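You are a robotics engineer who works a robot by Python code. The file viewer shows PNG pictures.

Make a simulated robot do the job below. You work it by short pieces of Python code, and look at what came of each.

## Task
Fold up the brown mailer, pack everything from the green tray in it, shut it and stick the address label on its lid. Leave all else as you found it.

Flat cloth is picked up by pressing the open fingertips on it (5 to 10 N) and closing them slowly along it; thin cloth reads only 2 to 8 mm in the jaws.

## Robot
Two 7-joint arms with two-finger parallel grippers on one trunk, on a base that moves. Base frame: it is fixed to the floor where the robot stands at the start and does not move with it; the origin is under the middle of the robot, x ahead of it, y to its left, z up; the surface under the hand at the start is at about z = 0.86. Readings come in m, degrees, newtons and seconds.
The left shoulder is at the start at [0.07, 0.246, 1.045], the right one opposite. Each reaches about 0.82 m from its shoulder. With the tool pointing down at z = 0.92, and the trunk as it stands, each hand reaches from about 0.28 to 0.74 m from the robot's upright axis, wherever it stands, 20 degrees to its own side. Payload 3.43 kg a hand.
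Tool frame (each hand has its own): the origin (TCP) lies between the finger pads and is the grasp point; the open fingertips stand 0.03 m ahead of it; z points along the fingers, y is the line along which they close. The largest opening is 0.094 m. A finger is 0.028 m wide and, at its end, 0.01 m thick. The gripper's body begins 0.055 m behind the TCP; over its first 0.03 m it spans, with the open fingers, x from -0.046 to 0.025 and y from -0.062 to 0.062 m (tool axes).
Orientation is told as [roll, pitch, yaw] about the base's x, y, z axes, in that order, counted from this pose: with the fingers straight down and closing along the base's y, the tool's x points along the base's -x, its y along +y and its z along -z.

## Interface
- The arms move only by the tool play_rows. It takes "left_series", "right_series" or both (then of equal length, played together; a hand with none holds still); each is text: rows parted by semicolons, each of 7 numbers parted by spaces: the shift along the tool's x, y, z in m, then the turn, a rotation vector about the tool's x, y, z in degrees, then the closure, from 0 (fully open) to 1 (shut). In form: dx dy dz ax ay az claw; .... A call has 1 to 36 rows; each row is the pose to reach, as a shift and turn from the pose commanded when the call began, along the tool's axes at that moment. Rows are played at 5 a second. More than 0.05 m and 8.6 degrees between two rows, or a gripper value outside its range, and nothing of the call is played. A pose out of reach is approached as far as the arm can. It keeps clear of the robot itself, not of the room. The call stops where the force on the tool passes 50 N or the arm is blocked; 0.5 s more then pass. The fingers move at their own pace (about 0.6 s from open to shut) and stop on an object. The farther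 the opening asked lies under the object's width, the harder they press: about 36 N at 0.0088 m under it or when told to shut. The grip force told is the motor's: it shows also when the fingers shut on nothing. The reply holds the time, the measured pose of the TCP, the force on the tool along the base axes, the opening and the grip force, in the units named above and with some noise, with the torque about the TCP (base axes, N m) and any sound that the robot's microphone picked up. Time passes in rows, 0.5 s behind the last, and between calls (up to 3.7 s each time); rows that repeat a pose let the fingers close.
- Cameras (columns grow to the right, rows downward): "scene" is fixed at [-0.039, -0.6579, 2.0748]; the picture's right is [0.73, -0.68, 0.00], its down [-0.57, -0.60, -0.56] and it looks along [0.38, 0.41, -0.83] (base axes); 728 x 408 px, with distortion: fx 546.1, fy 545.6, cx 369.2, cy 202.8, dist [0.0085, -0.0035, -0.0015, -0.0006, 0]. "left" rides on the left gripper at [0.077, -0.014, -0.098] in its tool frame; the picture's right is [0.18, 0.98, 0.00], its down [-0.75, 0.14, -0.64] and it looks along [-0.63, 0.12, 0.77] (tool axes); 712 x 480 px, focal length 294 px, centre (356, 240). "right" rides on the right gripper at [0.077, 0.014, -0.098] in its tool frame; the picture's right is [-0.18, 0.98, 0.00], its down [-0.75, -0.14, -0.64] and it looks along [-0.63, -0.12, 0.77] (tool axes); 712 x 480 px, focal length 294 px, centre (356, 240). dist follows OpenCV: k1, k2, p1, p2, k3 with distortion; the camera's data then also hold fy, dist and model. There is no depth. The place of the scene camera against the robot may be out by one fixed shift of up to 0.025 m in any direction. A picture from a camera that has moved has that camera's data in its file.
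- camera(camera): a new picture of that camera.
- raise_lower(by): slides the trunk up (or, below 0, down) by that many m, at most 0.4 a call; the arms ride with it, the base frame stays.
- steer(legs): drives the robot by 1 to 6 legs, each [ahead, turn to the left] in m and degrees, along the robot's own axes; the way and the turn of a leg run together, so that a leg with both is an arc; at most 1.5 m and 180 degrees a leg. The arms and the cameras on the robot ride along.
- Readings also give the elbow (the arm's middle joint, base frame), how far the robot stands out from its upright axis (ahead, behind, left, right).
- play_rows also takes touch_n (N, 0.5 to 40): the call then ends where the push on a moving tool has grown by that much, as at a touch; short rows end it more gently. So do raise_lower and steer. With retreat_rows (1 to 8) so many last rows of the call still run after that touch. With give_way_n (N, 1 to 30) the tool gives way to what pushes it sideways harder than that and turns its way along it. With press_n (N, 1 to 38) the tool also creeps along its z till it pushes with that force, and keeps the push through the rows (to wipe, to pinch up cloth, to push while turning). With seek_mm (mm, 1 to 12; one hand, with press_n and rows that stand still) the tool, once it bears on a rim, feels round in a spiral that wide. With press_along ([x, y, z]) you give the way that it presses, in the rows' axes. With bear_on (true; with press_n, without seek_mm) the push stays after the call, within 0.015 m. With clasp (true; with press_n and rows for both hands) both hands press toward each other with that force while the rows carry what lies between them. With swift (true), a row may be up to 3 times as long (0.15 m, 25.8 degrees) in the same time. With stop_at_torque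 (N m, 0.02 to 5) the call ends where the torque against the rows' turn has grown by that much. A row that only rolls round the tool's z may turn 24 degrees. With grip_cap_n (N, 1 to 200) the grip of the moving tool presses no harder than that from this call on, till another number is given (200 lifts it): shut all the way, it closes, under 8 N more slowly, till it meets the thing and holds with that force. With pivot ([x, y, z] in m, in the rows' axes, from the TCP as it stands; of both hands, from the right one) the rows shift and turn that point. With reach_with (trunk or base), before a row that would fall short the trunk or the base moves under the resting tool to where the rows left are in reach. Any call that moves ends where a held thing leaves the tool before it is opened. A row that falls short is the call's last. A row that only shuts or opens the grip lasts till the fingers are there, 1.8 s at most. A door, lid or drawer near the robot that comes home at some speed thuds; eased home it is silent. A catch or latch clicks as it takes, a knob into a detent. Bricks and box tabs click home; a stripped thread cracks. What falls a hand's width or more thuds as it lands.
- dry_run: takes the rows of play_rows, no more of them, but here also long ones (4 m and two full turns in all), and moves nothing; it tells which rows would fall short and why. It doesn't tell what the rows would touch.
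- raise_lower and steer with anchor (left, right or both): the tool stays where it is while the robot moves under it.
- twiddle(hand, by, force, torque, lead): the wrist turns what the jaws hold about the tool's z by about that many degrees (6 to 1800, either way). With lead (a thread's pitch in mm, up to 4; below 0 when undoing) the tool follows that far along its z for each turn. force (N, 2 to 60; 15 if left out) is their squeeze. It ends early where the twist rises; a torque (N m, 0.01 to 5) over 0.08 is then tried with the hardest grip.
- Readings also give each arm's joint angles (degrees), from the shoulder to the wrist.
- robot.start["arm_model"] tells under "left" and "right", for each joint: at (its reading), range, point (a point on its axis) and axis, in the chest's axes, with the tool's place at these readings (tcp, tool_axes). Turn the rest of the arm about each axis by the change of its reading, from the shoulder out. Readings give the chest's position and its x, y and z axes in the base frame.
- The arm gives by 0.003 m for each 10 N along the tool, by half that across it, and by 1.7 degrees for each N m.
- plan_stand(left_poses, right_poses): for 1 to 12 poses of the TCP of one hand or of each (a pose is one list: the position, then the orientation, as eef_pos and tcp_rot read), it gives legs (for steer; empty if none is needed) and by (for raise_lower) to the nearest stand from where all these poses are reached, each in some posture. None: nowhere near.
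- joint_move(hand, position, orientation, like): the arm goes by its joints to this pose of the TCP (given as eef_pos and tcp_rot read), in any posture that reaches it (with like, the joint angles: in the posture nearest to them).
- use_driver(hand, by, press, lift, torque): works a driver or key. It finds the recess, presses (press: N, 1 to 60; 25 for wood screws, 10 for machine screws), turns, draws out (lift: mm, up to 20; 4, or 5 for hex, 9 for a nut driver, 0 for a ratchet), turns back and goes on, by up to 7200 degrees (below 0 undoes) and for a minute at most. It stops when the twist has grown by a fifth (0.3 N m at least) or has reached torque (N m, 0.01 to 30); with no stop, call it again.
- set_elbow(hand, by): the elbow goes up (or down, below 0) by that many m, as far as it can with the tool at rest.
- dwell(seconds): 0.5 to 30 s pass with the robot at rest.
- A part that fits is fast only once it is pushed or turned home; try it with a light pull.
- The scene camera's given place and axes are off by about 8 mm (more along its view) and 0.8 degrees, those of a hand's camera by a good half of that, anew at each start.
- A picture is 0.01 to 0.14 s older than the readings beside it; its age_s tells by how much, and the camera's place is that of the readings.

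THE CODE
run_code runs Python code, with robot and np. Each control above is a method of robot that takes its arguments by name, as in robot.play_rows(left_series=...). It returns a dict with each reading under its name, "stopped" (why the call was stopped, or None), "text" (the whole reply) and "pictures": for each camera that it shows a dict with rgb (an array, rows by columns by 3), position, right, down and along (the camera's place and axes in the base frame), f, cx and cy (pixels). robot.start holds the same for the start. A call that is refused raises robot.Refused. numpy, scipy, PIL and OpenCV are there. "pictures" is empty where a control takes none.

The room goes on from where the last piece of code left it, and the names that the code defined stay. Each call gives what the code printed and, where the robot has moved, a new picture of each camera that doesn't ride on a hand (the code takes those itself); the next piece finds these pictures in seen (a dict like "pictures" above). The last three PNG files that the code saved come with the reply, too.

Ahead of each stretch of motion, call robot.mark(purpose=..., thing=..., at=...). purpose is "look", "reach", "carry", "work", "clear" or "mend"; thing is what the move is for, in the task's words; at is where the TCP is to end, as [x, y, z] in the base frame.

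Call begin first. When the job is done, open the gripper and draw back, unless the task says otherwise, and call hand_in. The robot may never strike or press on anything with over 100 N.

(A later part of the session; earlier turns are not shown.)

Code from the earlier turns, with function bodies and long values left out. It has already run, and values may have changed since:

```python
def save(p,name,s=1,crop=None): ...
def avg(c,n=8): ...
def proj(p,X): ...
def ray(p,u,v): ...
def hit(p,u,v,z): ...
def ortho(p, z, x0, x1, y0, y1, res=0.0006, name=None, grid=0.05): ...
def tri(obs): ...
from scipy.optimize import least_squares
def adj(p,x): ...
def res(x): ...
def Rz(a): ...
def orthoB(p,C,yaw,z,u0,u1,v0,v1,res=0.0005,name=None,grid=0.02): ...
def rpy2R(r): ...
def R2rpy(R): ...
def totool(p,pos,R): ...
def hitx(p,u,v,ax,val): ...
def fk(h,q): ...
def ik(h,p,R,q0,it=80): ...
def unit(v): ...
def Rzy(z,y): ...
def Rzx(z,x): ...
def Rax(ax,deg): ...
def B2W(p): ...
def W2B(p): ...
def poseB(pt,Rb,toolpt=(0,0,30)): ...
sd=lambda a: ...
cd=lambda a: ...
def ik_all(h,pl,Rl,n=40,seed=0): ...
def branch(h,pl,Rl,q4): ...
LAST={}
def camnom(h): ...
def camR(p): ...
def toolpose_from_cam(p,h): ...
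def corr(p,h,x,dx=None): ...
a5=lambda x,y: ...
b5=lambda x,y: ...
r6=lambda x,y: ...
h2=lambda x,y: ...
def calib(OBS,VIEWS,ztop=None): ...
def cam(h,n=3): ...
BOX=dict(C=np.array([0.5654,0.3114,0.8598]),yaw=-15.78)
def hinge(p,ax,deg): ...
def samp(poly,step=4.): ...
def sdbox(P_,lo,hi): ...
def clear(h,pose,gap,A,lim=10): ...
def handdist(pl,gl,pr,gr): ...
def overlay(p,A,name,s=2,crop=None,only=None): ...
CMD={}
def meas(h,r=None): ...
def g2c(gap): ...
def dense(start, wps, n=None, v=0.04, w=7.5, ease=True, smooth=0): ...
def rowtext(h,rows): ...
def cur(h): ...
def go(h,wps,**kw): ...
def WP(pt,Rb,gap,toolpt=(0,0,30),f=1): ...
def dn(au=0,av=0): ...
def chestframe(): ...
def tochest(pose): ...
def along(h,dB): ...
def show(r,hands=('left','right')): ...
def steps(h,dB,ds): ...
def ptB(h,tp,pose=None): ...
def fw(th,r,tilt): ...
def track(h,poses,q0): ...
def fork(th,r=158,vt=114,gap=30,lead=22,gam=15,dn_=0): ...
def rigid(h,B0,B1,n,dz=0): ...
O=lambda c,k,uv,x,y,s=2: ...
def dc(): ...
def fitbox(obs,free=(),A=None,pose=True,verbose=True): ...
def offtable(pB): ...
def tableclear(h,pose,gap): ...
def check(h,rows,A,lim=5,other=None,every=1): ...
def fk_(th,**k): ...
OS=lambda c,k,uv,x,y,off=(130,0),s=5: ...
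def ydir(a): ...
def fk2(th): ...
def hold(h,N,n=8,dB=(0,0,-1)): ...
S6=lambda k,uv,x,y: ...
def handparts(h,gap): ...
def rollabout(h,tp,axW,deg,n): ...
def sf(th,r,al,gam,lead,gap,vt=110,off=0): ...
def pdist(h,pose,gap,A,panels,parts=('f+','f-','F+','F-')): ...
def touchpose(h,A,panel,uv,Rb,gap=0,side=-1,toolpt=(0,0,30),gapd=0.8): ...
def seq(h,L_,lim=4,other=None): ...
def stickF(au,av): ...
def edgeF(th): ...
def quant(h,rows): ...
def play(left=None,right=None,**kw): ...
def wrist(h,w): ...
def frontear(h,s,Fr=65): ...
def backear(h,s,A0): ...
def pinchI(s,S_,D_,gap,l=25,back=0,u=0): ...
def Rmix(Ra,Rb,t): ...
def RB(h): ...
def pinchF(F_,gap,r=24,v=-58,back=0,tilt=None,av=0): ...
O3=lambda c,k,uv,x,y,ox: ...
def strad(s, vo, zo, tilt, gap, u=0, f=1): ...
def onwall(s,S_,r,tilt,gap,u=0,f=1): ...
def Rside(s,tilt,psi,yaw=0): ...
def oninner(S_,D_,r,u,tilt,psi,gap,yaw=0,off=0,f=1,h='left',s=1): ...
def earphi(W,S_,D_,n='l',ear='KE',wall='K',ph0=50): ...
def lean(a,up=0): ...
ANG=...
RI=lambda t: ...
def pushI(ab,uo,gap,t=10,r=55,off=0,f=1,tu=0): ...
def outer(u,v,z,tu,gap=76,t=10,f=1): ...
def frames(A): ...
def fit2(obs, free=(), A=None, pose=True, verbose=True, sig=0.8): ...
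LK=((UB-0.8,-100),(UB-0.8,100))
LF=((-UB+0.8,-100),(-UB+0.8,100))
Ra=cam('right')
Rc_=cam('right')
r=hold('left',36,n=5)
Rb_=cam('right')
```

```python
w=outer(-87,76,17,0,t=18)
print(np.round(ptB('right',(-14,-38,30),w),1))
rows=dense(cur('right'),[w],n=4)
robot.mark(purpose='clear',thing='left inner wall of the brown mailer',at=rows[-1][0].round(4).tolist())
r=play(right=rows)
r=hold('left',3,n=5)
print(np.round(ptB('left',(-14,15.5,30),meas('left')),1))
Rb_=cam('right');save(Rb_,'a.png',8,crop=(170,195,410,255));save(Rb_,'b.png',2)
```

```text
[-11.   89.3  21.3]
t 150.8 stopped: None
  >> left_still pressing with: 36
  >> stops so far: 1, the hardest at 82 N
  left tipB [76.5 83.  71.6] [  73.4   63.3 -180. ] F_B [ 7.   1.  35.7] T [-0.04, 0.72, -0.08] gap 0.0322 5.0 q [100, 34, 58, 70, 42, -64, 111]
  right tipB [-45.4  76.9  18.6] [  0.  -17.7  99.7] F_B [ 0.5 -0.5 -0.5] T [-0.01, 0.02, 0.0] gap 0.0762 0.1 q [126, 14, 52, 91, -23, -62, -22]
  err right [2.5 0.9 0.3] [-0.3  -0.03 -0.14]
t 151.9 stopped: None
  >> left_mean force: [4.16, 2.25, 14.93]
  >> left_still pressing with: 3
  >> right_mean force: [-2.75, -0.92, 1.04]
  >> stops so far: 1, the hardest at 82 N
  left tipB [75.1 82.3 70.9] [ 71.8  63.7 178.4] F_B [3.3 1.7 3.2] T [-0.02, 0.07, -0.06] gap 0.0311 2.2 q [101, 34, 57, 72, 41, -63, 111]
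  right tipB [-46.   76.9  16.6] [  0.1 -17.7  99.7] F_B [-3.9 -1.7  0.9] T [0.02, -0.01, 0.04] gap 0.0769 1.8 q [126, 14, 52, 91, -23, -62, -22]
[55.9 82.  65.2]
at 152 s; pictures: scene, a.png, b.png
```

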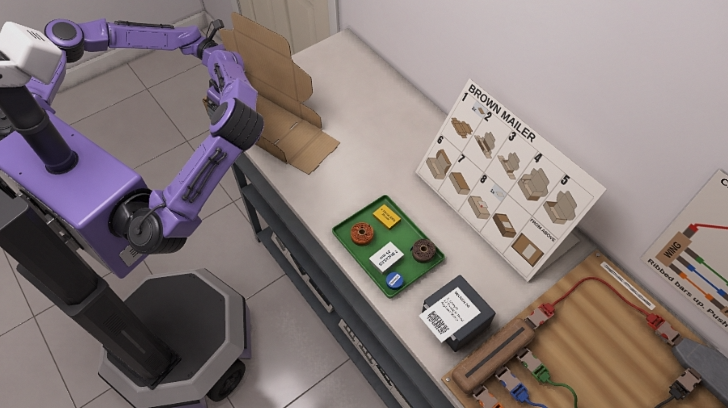

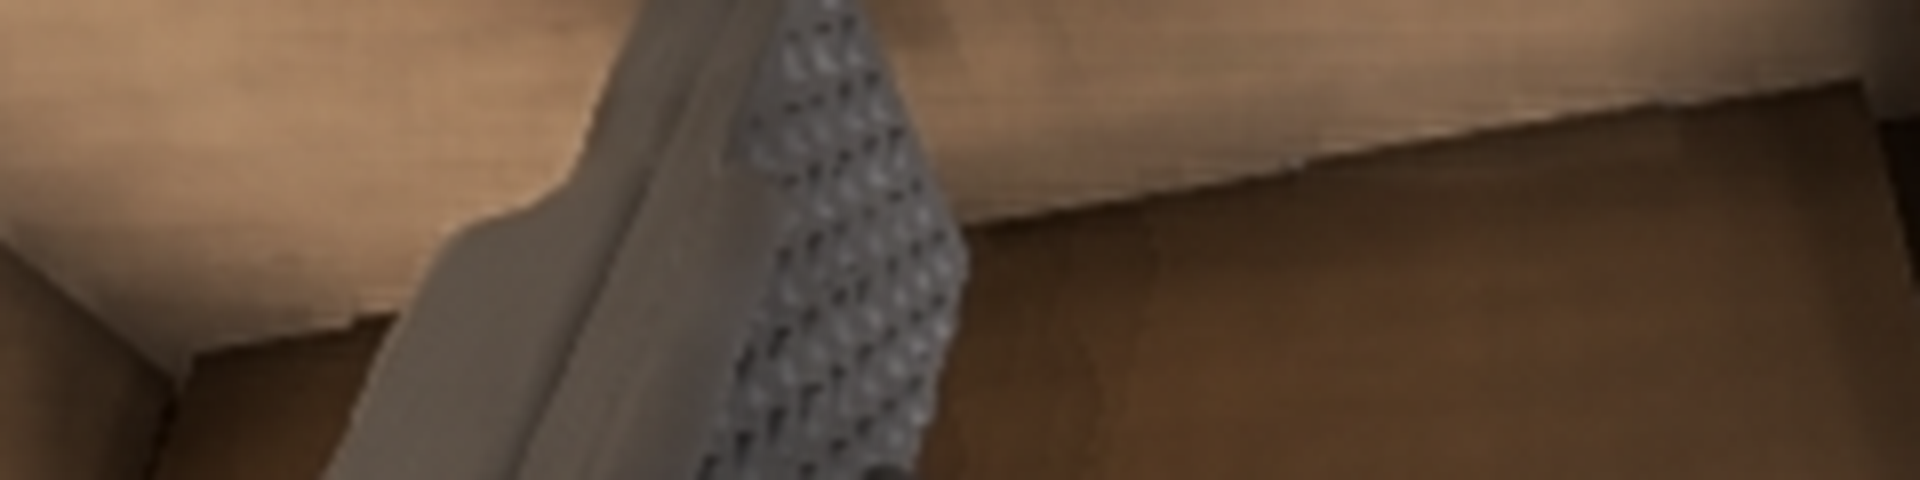

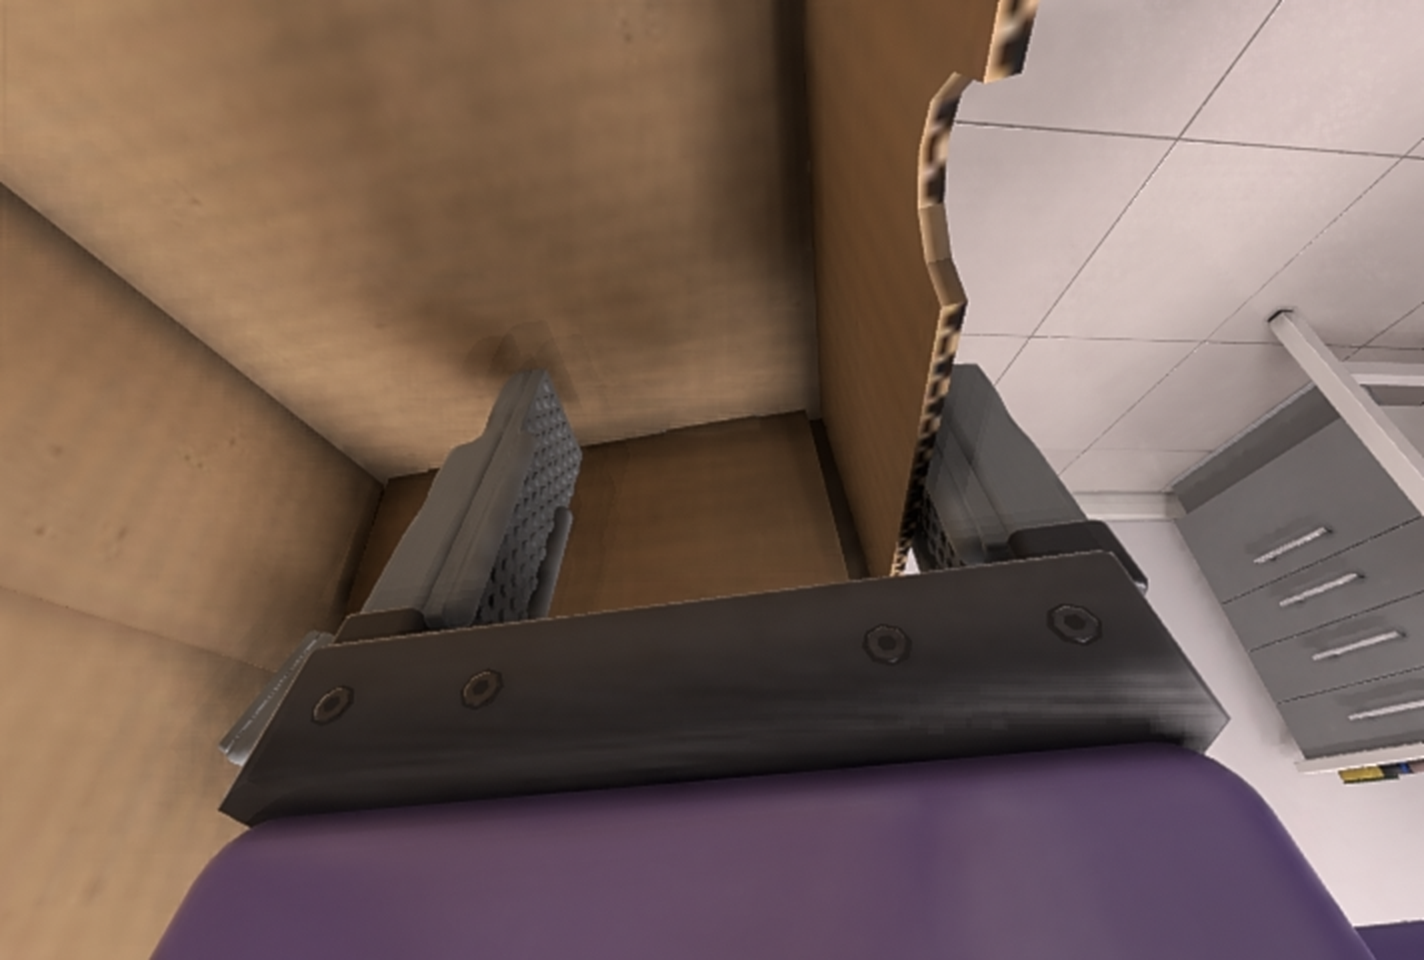

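```python
try:
    if not hasattr(robot,'_cam0'):
        robot._cam0=robot.camera
        def _c(**k):
            r_=robot._cam0(**k)
            if r_['text'].strip()!='taken': print('CAM TEXT:',r_['text'][:300])
            return r_
        robot.camera=_c
except Exception as e: print('nopatch',e)
Ra=cam('right');Sa=cam('scene');La=cam('left')
ANG.update(Sl=91,Dl=179,El=0,F=86)
obs=[O(Ra,'B',LK,2,185),O(Ra,'B',LK,384,482),O(Ra,'B',LF,806,2),O(Ra,'B',LF,820,400),
 O(Ra,'Il',(-70.6,261.4,-1.6),805,410),O(Ra,'Il',(70.6,261.4,-1.6),388,479),O(Ra,'F',(-145.3,9,-0.8),952,305),O(Ra,'F',(-145.3,-9,-0.8),1008,75),O(Ra,'F',((-145.3,20,-0.8),(-145.3,100,-0.8)),898,572),
 O(Ra,'Il',((-70.6,261.4,-1.6),(-74,194.3,-1.6)),848,577),O(Ra,'K',((146.5,-100),(146.5,100)),2,588),O(Ra,'K',((146.5,-100),(146.5,100)),250,668)]
A2=fit2(obs,free=('Sl','Dl','F','K'))
T=frames(A2);print('inner bottom',np.round(T['Il']@np.array([0,261.4,-1.6,1]),1),'2nd crease',np.round(T['Il']@np.array([0,194.3,-0.8,1]),1))
overlay(Ra,A2,'a.png',2,only=('B','K','Sl','Il','F'));overlay(Sa,A2,'b.png',5,crop=(130,0,370,180));overlay(La,A2,'c.png',2,only=('B','K','Sl','Il','Ml','F'))
```

```text
d [ 0.7 -0.3  0.2] box {'C': array([0.4792, 0.3599, 0.8612]), 'yaw': 9.955634935935759} {'Sl': 90.0, 'Dl': 181.1, 'F': 86.1, 'K': 92.0} res [ 0.4  1.7  0.2  0.6  0.3  0.2 17.   0.7  0.3  0.2  0.6  1.4]
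inner bottom [  0.  112.8   1.    1. ] 2nd crease [  0.  112.3  68.1   1. ]
at 152 s; pictures: a.png, b.png, c.png
```

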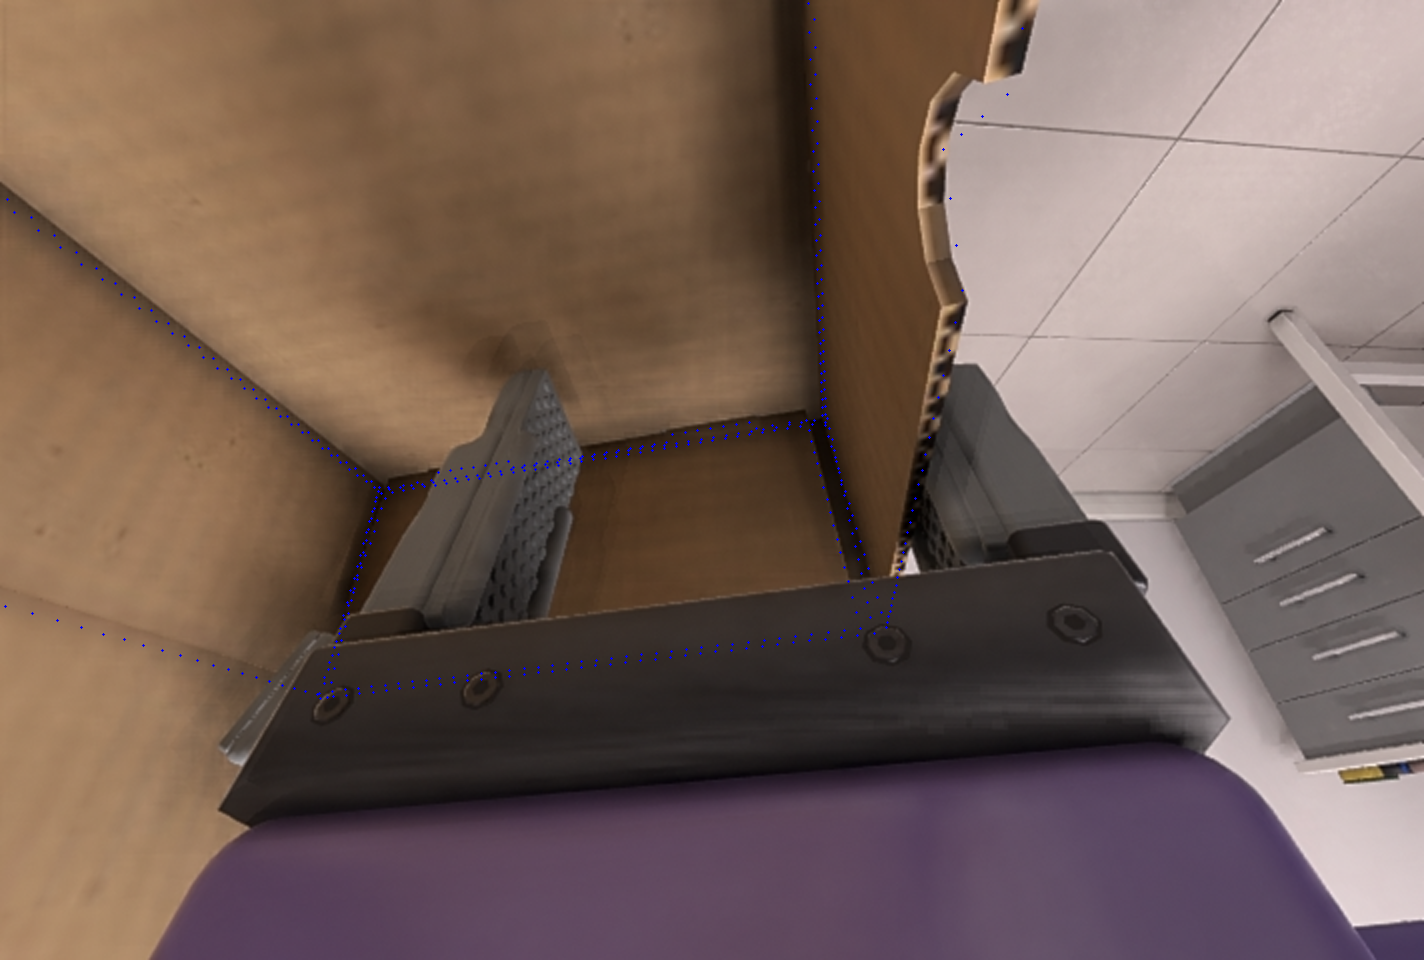

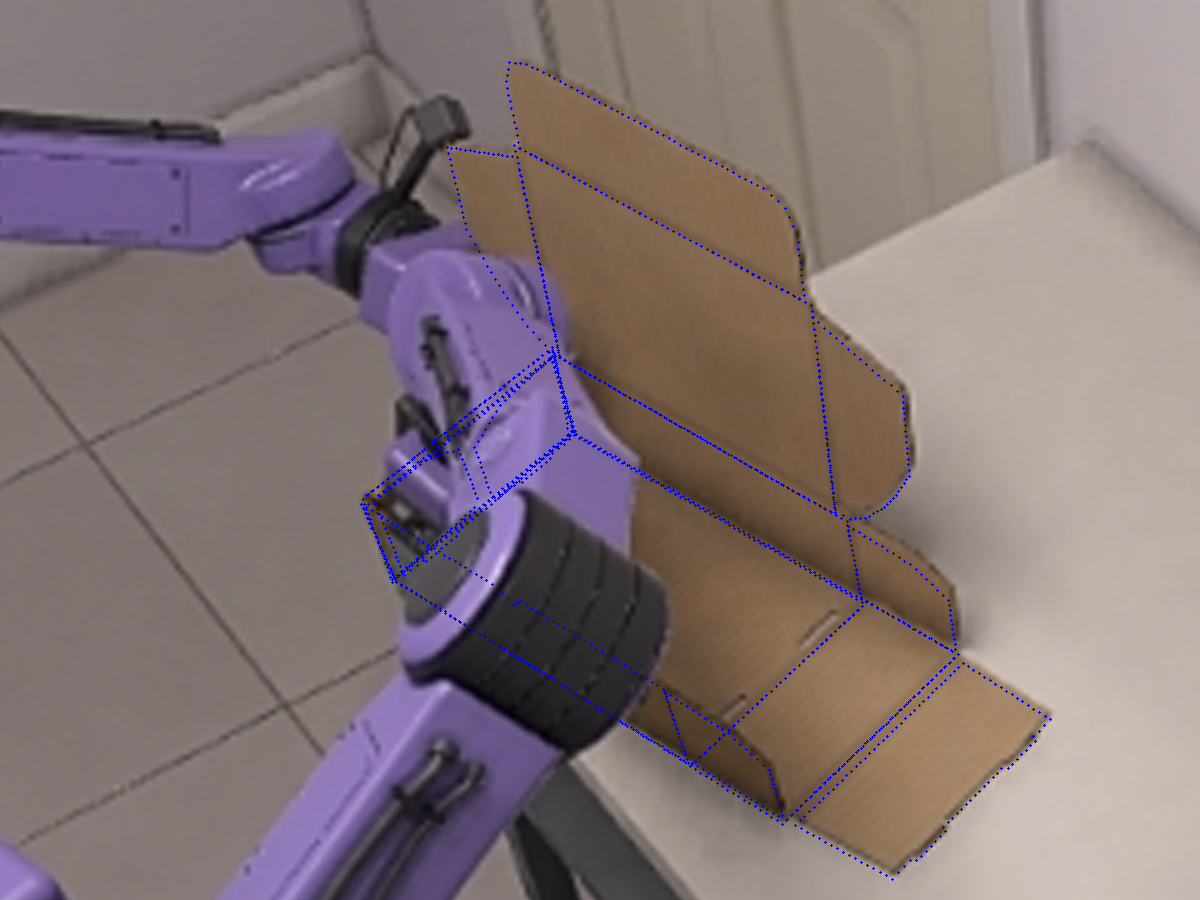

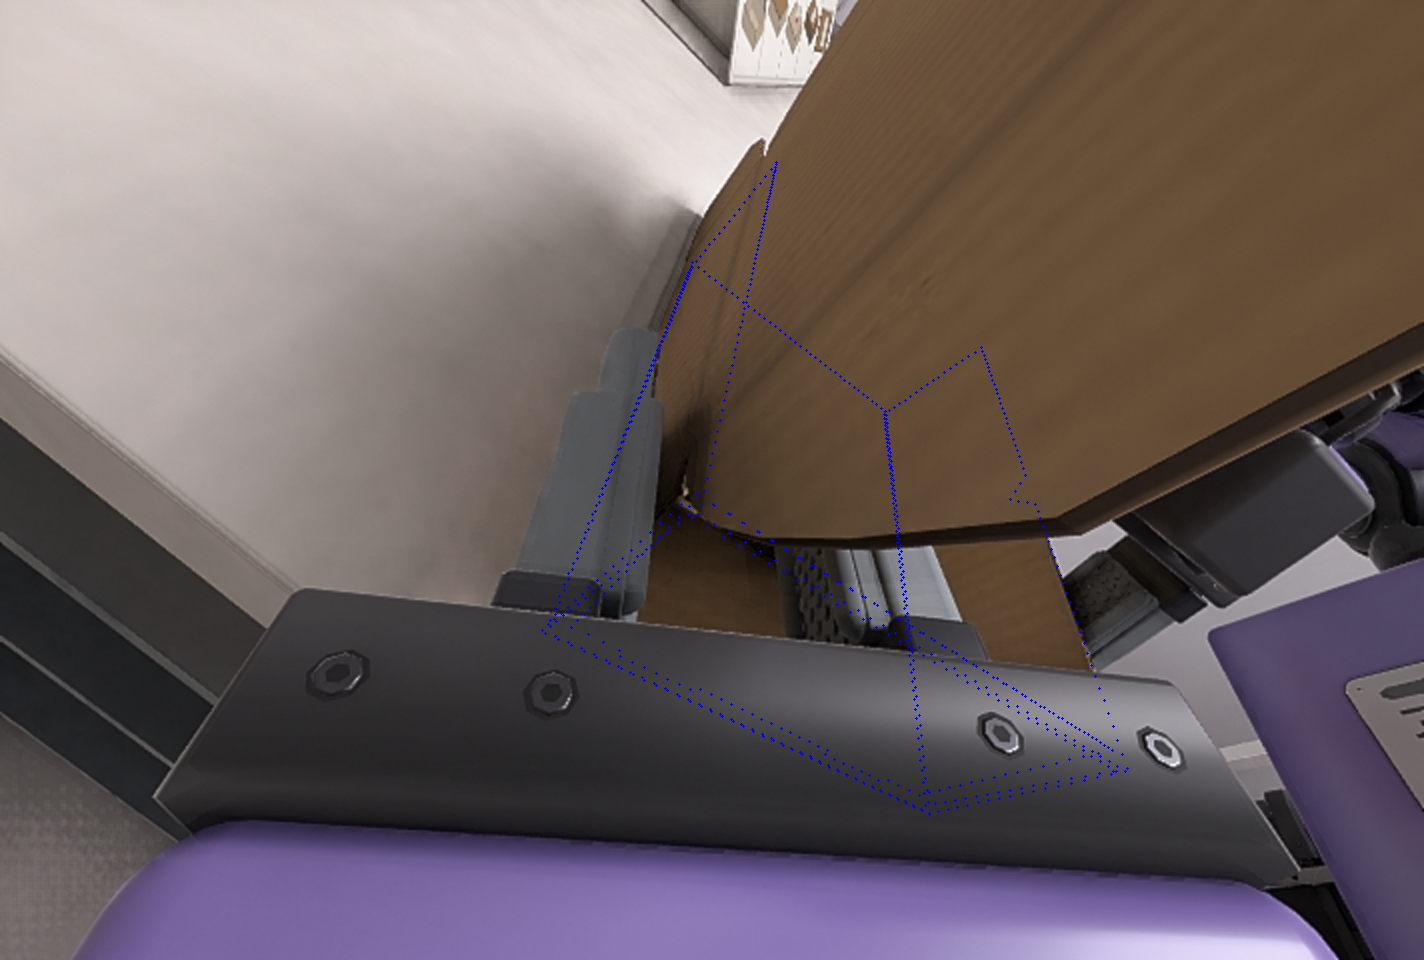

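```python
ANG.update(A2);ANG.update(Sl=90,Dl=180,K=90,F=85,L=-3)
RS=lambda t,fu=0:Rzx(dn(fu,t),(-1,0,0))   # right hand, camera to the front; t: wrist to the right, fu: wrist to the front
w0=outer(-96,72,24,0,t=15,f=0.6);w1=outer(-96,52,78,0,t=10)
w2=WP((-40,-10,104),Rmix(RI(12),RS(20),0.25),50)
w3=WP((0,-150,104),Rmix(RI(12),RS(30),0.68),10)
w4=WP((30,-270,66),RS(40),0)
w5=WP((38,-288,26),RS(45),0)
rows=dense(cur('right'),[w0,w1,w2,w3,w4,w5],v=0.04,w=8.2)
print(len(rows));check('right',rows,ANG,lim=6)
for x in track('right',[w1,w2,w3,w4,w5],LAST['right_joint angles']): print(x)
play(right=rows,dry=True)
robot.mark(purpose='reach',thing='right side of the brown mailer',at=rows[-1][0].round(4).tolist())
r=play(right=rows)
rowsL=steps('left',(0,1,0),[0,1,2.3,2.3,2.3,1,0])
robot.mark(purpose='work',thing='brown mailer (tip it to lift its right side)',at=rowsL[-1][0].round(4).tolist())
r=play(left=rowsL,press_n=14,press_along=along('left',(0,0,-1)),bear_on=True)
Ra=cam('right');Sa=cam('scene');La=cam('left')
overlay(Ra,ANG,'a.png',2);overlay(Sa,ANG,'b.png',5,crop=(130,0,370,180))
```

```text
17
0 [-53.  75.  20.] [(5.9, 'F+', 'F')]  
([135, 14, 53, 91, -16, -76, -16], np.float64(0.0))
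([140, 22, 46, 91, -9, -79, -4], np.float64(0.1))
([141, 36, 33, 84, 2, -86, 12], np.float64(0.1))
([131, 46, 27, 68, 17, -93, 19], np.float64(0.0))
([121, 47, 30, 60, 22, -96, 14], np.float64(0.2))
dry 17 rows: every row is in reach
t 156.7 stopped: None
  >> left_still pressing with: 3
  >> stops so far: 1, the hardest at 82 N
  left tipB [73.5 83.2 72.6] [ 71.7  63.7 178.2] F_B [-1.1  1.   3.7] T [-0.03, 0.04, 0.02] gap 0.0309 1.3 q [101, 34, 57, 72, 41, -63, 111]
  right tipB [  41.3 -289.4   26.4] [44.8  0.  10.1] F_B [-0.  -0.2  0.3] T [0.04, 0.02, 0.03] gap 0.0 28.2 q [119, 47, 32, 59, 22, -97, 14]
  err right [ 3.2 -1.5  0.2] [-0.18  0.03  0.1 ]
t 158.6 stopped: None
  >> left_still pressing with: 14
  >> stops so far: 1, the hardest at 82 N
  left tipB [74.5 89.6 70.3] [ 72.2  63.6 179. ] F_B [ 1.2 -1.7 12.6] T [-0.05, 0.26, 0.06] gap 0.0314 2.2 q [101, 35, 57, 72, 42, -64, 111]
  right tipB [  40.  -290.2   27.5] [44.9  0.  10.1] F_B [-0.4 -1.1  0.5] T [0.02, 0.02, -0.02] gap 0.0 27.9 q [119, 47, 32, 58, 22, -97, 14]
at 159 s; pictures: scene, a.png, b.png
```

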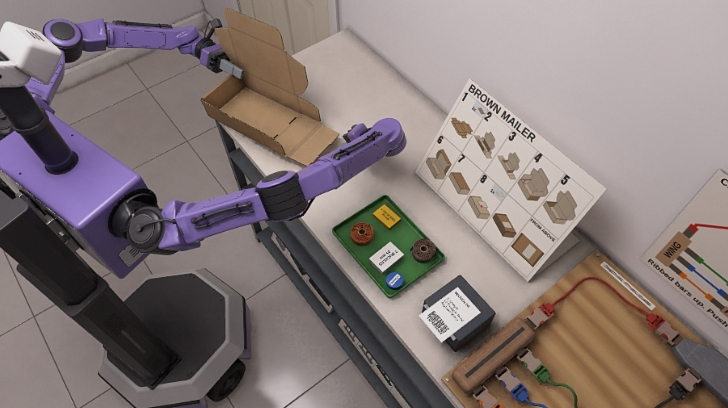

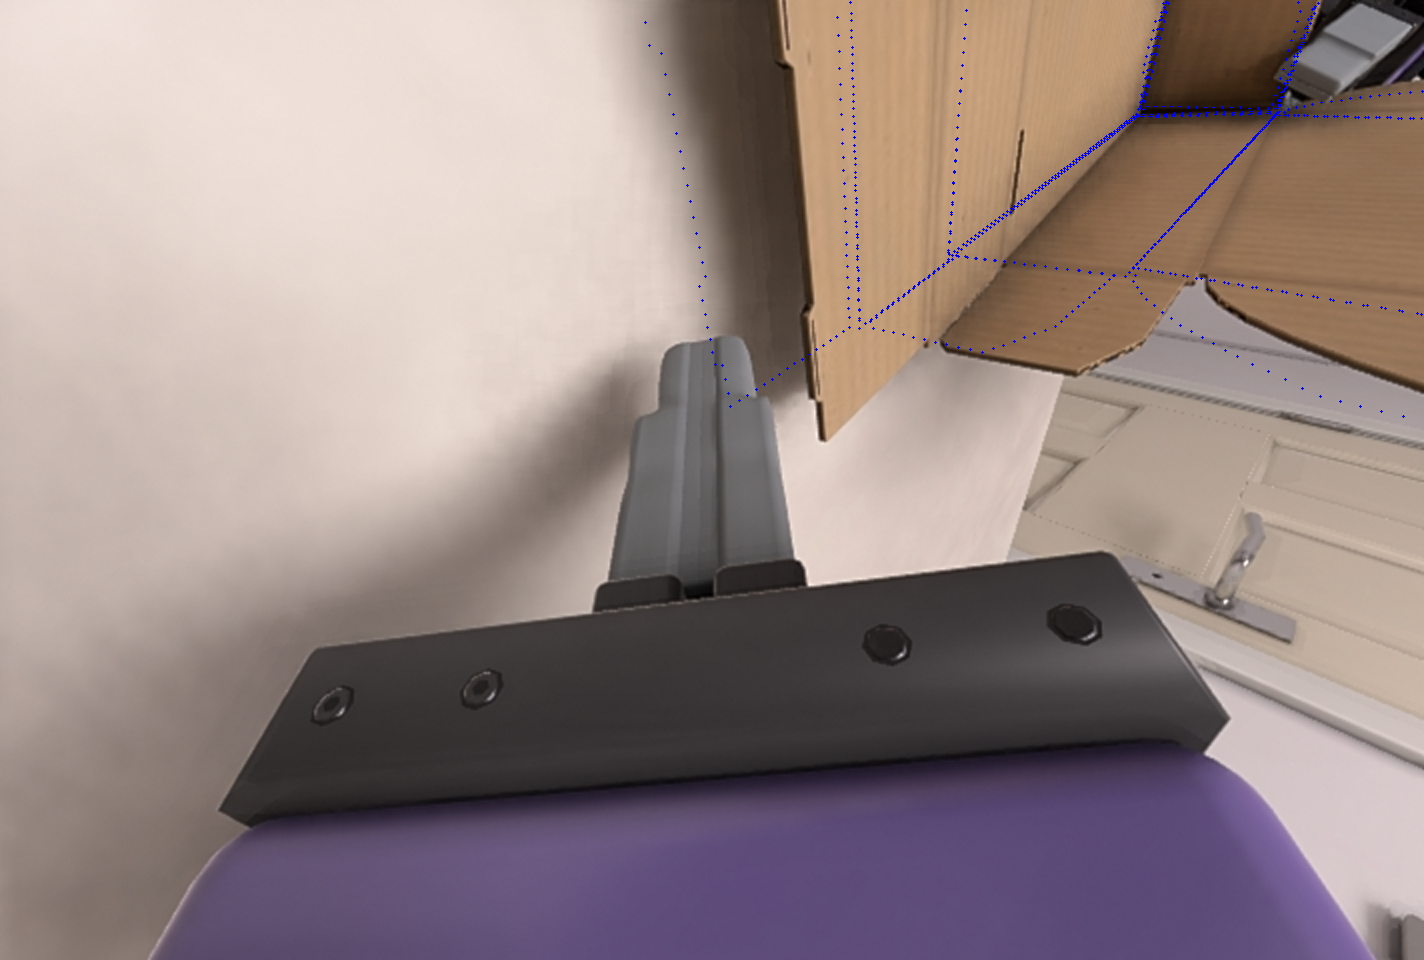

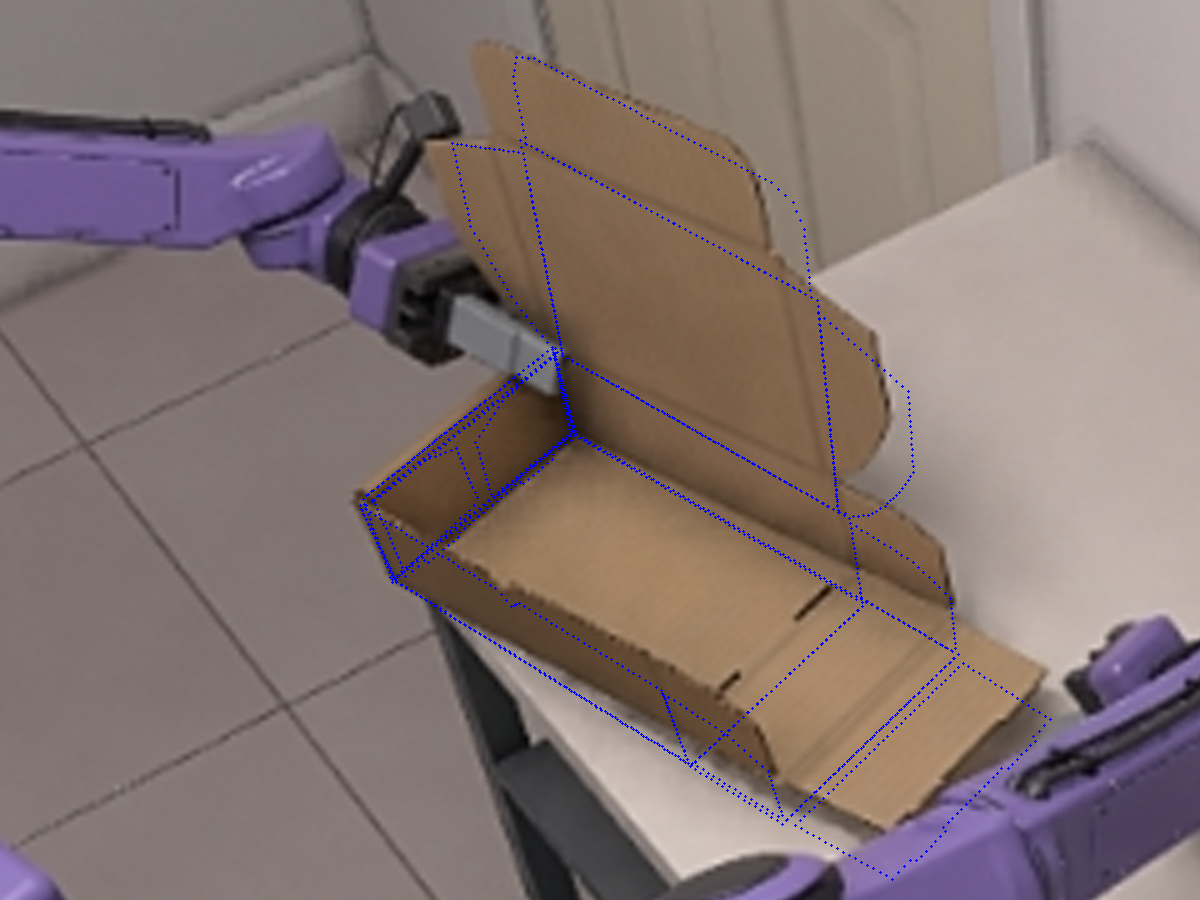

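```python
X,e=tri([(Ra,412,220),(Sa,130+1047/5,672/5)]);print(np.round(W2B(X),1),e)
# tip angle from the right camera alone
def tipfit():
    def res(x):
        Rt=Rax((1,0,0),-x[0]);out=[];T=frames({**ANG,'Sr':x[1],'Dr':x[2]})
        for c,k,uv,px in [O(Ra,'Ir',(70.6,-261.4),824,440),O(Ra,'Sr',(77.5,-187.8),927,346),O(Ra,'B',(57,-112),1014,210),O(Ra,'B',(25,-112),1022,131),O(Ra,'Ir',(28,-264.2),803,313),O(Ra,'Ir',(-28,-264.2),777,62),OS(Sa,'Ir',(70.6,-261.4),1047,672),OS(Sa,'Wr',(267.6,-167.3),875,333),OS(Sa,'Sl',(-77.5,187.8),355,494)]:
            q=(T[k]@np.r_[uv[0],uv[1],0,1])[:3];pv=np.array([0,119.6,-1.6]);q=pv+Rt@(q-pv)
            q=Rz(x[5])@q+np.r_[x[3:5],0]
            out.append(proj(c,B2W(q))-np.array(px))
        return np.concatenate(out)
    s=least_squares(res,[6,0,0,0,0,0],loss='soft_l1');print(np.round(s.x,1),np.round(s.fun,1));return s.x
xt=tipfit()
```

```text
[  75.  -256.6   33.8] [0.0005 0.0005]
[ 5.  -1.1  0.9  1.7  4.6  1. ] [-1.1 -0.3  0.1 -0.6 -0.9  2.5  0.6 -0.7  0.4  2.3  0.1 -0.2 -0.4 -0.1 -0.1  0.2 -0.8 -0.3]
at 159 s; pictures: none, as the robot has not moved
```

```python
BOX['C']=B2W((1.2,3.5,0));BOX['yaw']+=0.7
R45=RS(45)
under=dense(cur('right'),[WP((39,-274,11),R45,0),WP((39,-256.5,10.5),R45,0)],v=0.013)
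arc=[(touchpose('right',{**ANG,'Dr':D_},'Ir',(39,-249),R45,0,-1,(0,10,30)),{**ANG,'Dr':D_}) for D_ in (30,45,62,80,98,115,131)]
seq('right',arc,lim=8)
rows2=dense(under[-1],[w for w,_ in arc],v=0.013)
n1=len(under);rowsR=under+rows2;print(n1,len(rows2),[tableclear('right',w,0) for w in under])
d=np.cumsum([0]*n1+[1,2.3,2.3,2.3,1]+[0]*(len(rows2)-5));p,R,c=cur('left')
rowsL=[(p-Rz(BOX['yaw'])@np.array([0,x/1000,0.0015*x/9]),R,c) for x in d]
robot.mark(purpose='work',thing='right inner wall of the brown mailer',at=rowsR[-1][0].round(4).tolist())
r=play(left=rowsL,right=rowsR)
Ra=cam('right');Sa=cam('scene')
A1={**ANG,'Dr':131}
overlay(Ra,A1,'a.png',2);overlay(Sa,A1,'b.png',5,crop=(130,0,370,180))
```

```text
0 [  39 -251   17] [(0.8, 'f+', 'Ir')]  
1 [  39 -240   33] [(0.8, 'f+', 'Ir')]  
2 [  39 -227   44] [(0.9, 'f+', 'Ir')]  
3 [  39 -210   50] [(0.9, 'f+', 'Ir')]  
4 [  39 -192   51] [(0.9, 'f+', 'Ir'), (6.5, 'f-', 'Ir')]  
5 [  39 -176   47] [(0.8, 'f+', 'Ir'), (4.0, 'f-', 'Ir')]  
6 [  39 -162   40] [(0.8, 'f+', 'Ir'), (1.7, 'f-', 'Ir')]  
6 11 [(18.8, 'f-'), (14.0, 'f-'), (7.5, 'f-'), (5.2, 'f-'), (5.0, 'f-'), (4.9, 'f-')]
t 162.5 stopped: None
  >> stops so far: 1, the hardest at 82 N
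  left tipB [74.5 78.3 70.1] [ 72.1  63.6 178.6] F_B [-0.5  3.1 14.2] T [-0.03, 0.31, -0.08] gap 0.0315 4.1 q [101, 34, 57, 71, 42, -63, 111]
  right tipB [  39.5 -160.9   40.8] [44.9 -0.2 10.6] F_B [ 0.4 -1.5  0. ] T [0.02, 0.01, -0.02] gap 0.0 28.3 q [125, 40, 32, 75, 18, -78, 16]
  err left [0.6 2.1 1.3] [ 0.    0.02 -0.26]
  err right [0.  1.4 0.6] [-0.15 -0.16 -0.11]
at 162 s; pictures: scene, a.png, b.png
```

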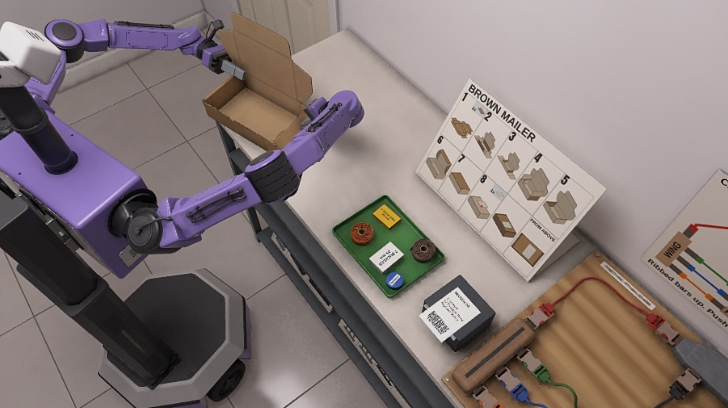

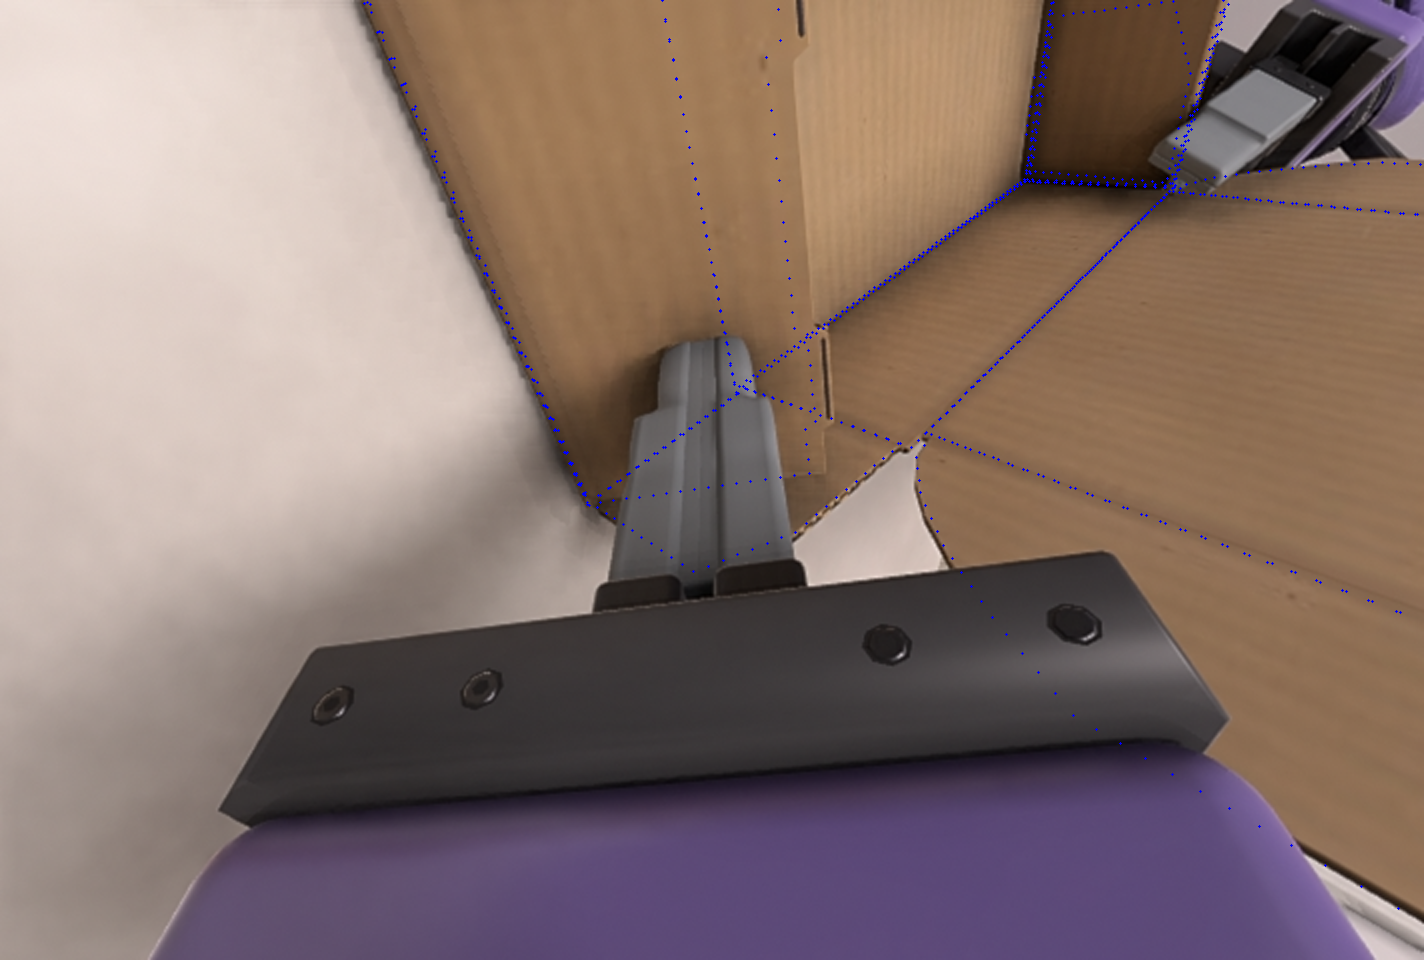

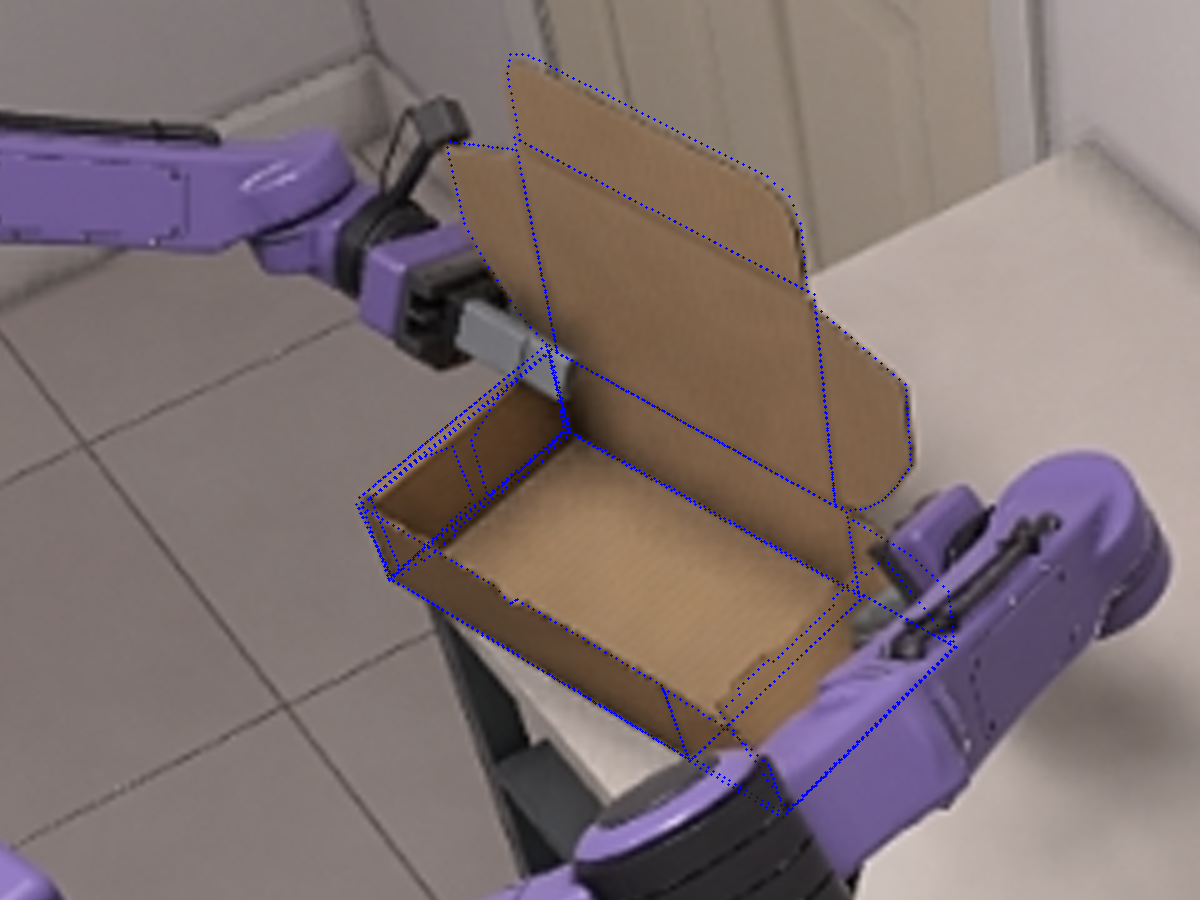

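```python
ANG.update(Dr=58,K=90,L=-2,F=84)
rel=[WP((39,-178,54),R45,0),WP((45,-188,72),R45,0),WP((62,-186,87),R45,0),WP((92,-183,76),R45,0),WP((98,-180,40),R45,0)]
sw=[]
for ph,rr,fu in [(2,60,0),(22,58,0),(45,55,3),(70,53,5),(95,54,5),(113,56,5),(128,58,5)]:
    A_={**ANG,'KEr':ph};sw.append((touchpose('right',A_,'KEr',(112,-116-rr),RS(45,fu),0,-1,(14,10,30)),A_))
seq('right',[(w,ANG) for w in rel]+sw,lim=10)
```

```text
0 [  39 -178   54] []  
1 [  45 -188   72] []  
2 [  62 -186   87] []  
3 [  92 -183   76] []  
4 [  98 -180   40] [(7.3, 'f+', 'KEr'), (7.3, 'f-', 'KEr')]  
5 [  89 -183   27] [(0.8, 'f+', 'KEr'), (1.1, 'f-', 'KEr'), (2.6, 'F-', 'Ir'), (6.7, 'f-', 'Ir')]  
6 [  69 -177   27] [(-0.6, 'F-', 'Ir'), (0.8, 'f+', 'KEr'), (3.0, 'f-', 'KEr')]  
7 [  52 -163   28] [(0.9, 'f+', 'KEr'), (5.4, 'f-', 'KEr'), (9.1, 'F-', 'Ir')]  
8 [  41 -142   28] [(-1.8, 'body', 'Ir'), (0.8, 'f+', 'KEr'), (7.2, 'f-', 'KEr')]  
9 [  37 -120   28] [(-7.7, 'body', 'Ir'), (0.8, 'f+', 'KEr'), (7.4, 'f-', 'KEr'), (8.8, 'motor', 'Wr')]  
10 [  36 -110   28] [(-0.7, 'body', 'Ir'), (0.9, 'f+', 'KEr'), (1.9, 'motor', 'Wr'), (6.2, 'f-', 'KEr')]  
11 [  35 -100   28] [(0.9, 'f+', 'KEr'), (2.1, 'motor', 'Wr'), (5.6, 'f-', 'KEr'), (6.2, 'body', 'Ir')]
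at 162 s; pictures: none, as the robot has not moved
```

```python
def minclear(h,w,A_,skip=(),gap=None):
    g=94*(1-w[2]) if gap is None else gap
    c=[x for x in clear(h,w[:2],g,A_,25) if not(x[2] in skip and x[1][0] in 'fF')]
    return c[0] if c else (25,'','')
for ph,rr in [(2,60),(22,58),(45,55),(70,53),(95,54),(113,56),(128,58)]:
    out=[]
    for t in (28,33,38):
      for fu in (0,8,16):
        A_={**ANG,'KEr':ph,'Dr':64};w=touchpose('right',A_,'KEr',(116,-116-rr),RS(t,fu),0,-1,(14,10,30))
        out.append((t,fu,minclear('right',w,A_,('KEr',))[0]))
    print(ph,out)
```

```text
2 [(28, 0, 2.7), (28, 8, 3.3), (28, 16, 4.1), (33, 0, 3.9), (33, 8, 0.8), (33, 16, 0.8), (38, 0, 2.9), (38, 8, -0.1), (38, 16, -3.3)]
22 [(28, 0, -2.4), (28, 8, -1.1), (28, 16, 4.9), (33, 0, 5.2), (33, 8, 5.7), (33, 16, 5.4), (38, 0, 1.5), (38, 8, 1.0), (38, 16, 0.9)]
45 [(28, 0, 0.8), (28, 8, 11.7), (28, 16, 19.7), (33, 0, 0.9), (33, 8, 11.3), (33, 16, 18.0), (38, 0, 1.1), (38, 8, 10.9), (38, 16, 12.6)]
70 [(28, 0, -0.3), (28, 8, 2.6), (28, 16, 14.5), (33, 0, 7.2), (33, 8, 8.0), (33, 16, 11.5), (38, 0, 8.7), (38, 8, 9.3), (38, 16, 6.9)]
95 [(28, 0, -4.2), (28, 8, 6.6), (28, 16, 15.5), (33, 0, -4.2), (33, 8, 6.0), (33, 16, 7.5), (38, 0, -2.4), (38, 8, -0.5), (38, 16, -0.4)]
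113 [(28, 0, -2.6), (28, 8, 7.5), (28, 16, 18.5), (33, 0, -2.7), (33, 8, 6.7), (33, 16, 16.9), (38, 0, -2.7), (38, 8, 6.0), (38, 16, 8.4)]
128 [(28, 0, -1.9), (28, 8, 7.8), (28, 16, 18.0), (33, 0, -1.9), (33, 8, 6.9), (33, 16, 16.7), (38, 0, -1.9), (38, 8, 5.8), (38, 16, 15.7)]
at 162 s; pictures: none, as the robot has not moved
```

```python
sw=[]
for ph,rr,t,fu in [(2,59,31,6),(22,57,31,12),(45,55,30,16),(70,53,29,16),(95,54,29,16),(113,56,29,16),(130,58,29,16)]:
    A_={**ANG,'KEr':ph};sw.append((touchpose('right',A_,'KEr',(116,-116-rr),RS(t,fu),0,-1,(14,10,30))[:3]+(0.55,),A_))
s0=ptB('right',(0,0,30),sw[0][0])
rel=[WP((39,-178,54),R45,0,f=0.6),WP((46,-188,72),RS(42),0,f=0.7),WP((64,-186,86),RS(38,2),0),WP((97,-184,74),RS(34,3),0),WP(s0+np.array([7,0,6]),RS(31,5),0)]
A2={**ANG,'KEr':60}
back=[touchpose('right',{**ANG,'KEr':95},'KEr',(118,-172),RS(29,15),0,-1,(14,10,30))[:3]+(0.55,),WP((24,-150,40),RS(30,13),0,f=0.55),WP((5,-172,58),RS(31,11),0),WP((-48,-178,76),RS(31,8),0),WP((-98,-180,68),RS(31,6),0),WP((-101,-180,38),RS(31,6),0)]
seq('right',[(w,ANG) for w in rel]+sw+[(w,A2) for w in back[1:]],lim=7)
rows=dense(cur('right'),rel+[w for w,_ in sw],v=0.03)
rows2=dense(rows[-1],back,v=0.03)
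print(len(rows),len(rows2))
p,R,c=cur('left');rowsL=[(p-np.array([0,0,0.0016]),R,c)]
robot.mark(purpose='work',thing='right back ear of the brown mailer',at=rows[-1][0].round(4).tolist())
r=play(left=rowsL,right=rows)
Ra=cam('right');Sa=cam('scene')
overlay(Ra,{**ANG,'KEr':130},'a.png',2)
if r['stopped'] is None:
    robot.mark(purpose='reach',thing='right front ear of the brown mailer',at=rows2[-1][0].round(4).tolist())
    r=play(right=rows2)
    Rb_=cam('right');Sa=cam('scene')
    overlay(Rb_,A2,'b.png',2);overlay(Sa,A2,'c.png',5,crop=(130,0,370,180))
```

```text
0 [  39 -178   54] []  
1 [  46 -188   72] []  
2 [  64 -186   86] []  
3 [  97 -184   74] []  
4 [  98 -184   40] [(6.1, 'f+', 'KEr'), (6.3, 'f-', 'KEr')]  
5 [  91 -184   34] [(0.9, 'f+', 'KEr'), (1.7, 'f-', 'KEr')]  
6 [  70 -179   36] [(0.8, 'f+', 'KEr'), (3.9, 'body', 'Wr'), (4.0, 'f-', 'KEr')]  
7 [  52 -166   36] [(0.9, 'f+', 'KEr'), (6.7, 'f-', 'KEr')]  
8 [  41 -145   37] [(0.8, 'f+', 'KEr')]  
9 [  36 -122   37] [(0.9, 'f+', 'KEr')]  
10 [  36 -110   37] [(0.8, 'f+', 'KEr')]  
11 [  37 -100   37] [(0.9, 'f+', 'KEr'), (6.1, 'f-', 'KEr')]  
12 [  24 -150   40] [(-5.0, 'f+', 'KEr'), (-2.1, 'f-', 'KEr')]  
13 [   5 -172   58] []  
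14 [ -48 -178   76] []  
15 [ -98 -180   68] []  
16 [-101 -180   38] [(5.6, 'f+', 'FEr'), (6.1, 'f-', 'FEr')]  
15 11
t 166.5 stopped: None
  >> stops so far: 1, the hardest at 82 N
  left tipB [74.5 78.2 70.1] [ 72.3  63.6 178.9] F_B [ 0.3  2.4 18.2] T [-0.04, 0.35, -0.1] gap 0.0315 3.1 q [101, 34, 57, 71, 42, -63, 111]
  right tipB [  38.8 -100.5   37.8] [ 29.7 -12.2   3.9] F_B [-0.9  0.2  0.8] T [0.04, 0.04, 0.0] gap 0.0 28.2 q [140, 28, 24, 94, -1, -45, 22]
  err left [1.  2.1 3.1] [-0.06 -0.01 -0.11]
  err right [2.  0.8 0.3] [-0.09  0.13  0.15]
t 169.2 stopped: None
  >> stops so far: 1, the hardest at 82 N
  left tipB [74.4 78.2 70.2] [ 72.5  63.5 178.9] F_B [ 0.9  2.7 19.6] T [0.0, 0.39, -0.07] gap 0.0315 3.1 q [101, 34, 57, 71, 42, -63, 111]
  right tipB [-100.9 -181.8   38.8] [31.2 -4.2  8. ] F_B [-0.  1.  0.] T [0.02, -0.01, -0.03] gap 0.0 28.0 q [165, 48, 6, 117, -6, -56, 22]
  err right [ 0.4 -0.8  0. ] [0.05 0.26 0.11]
at 169 s; pictures: scene, a.png, b.png, c.png
```

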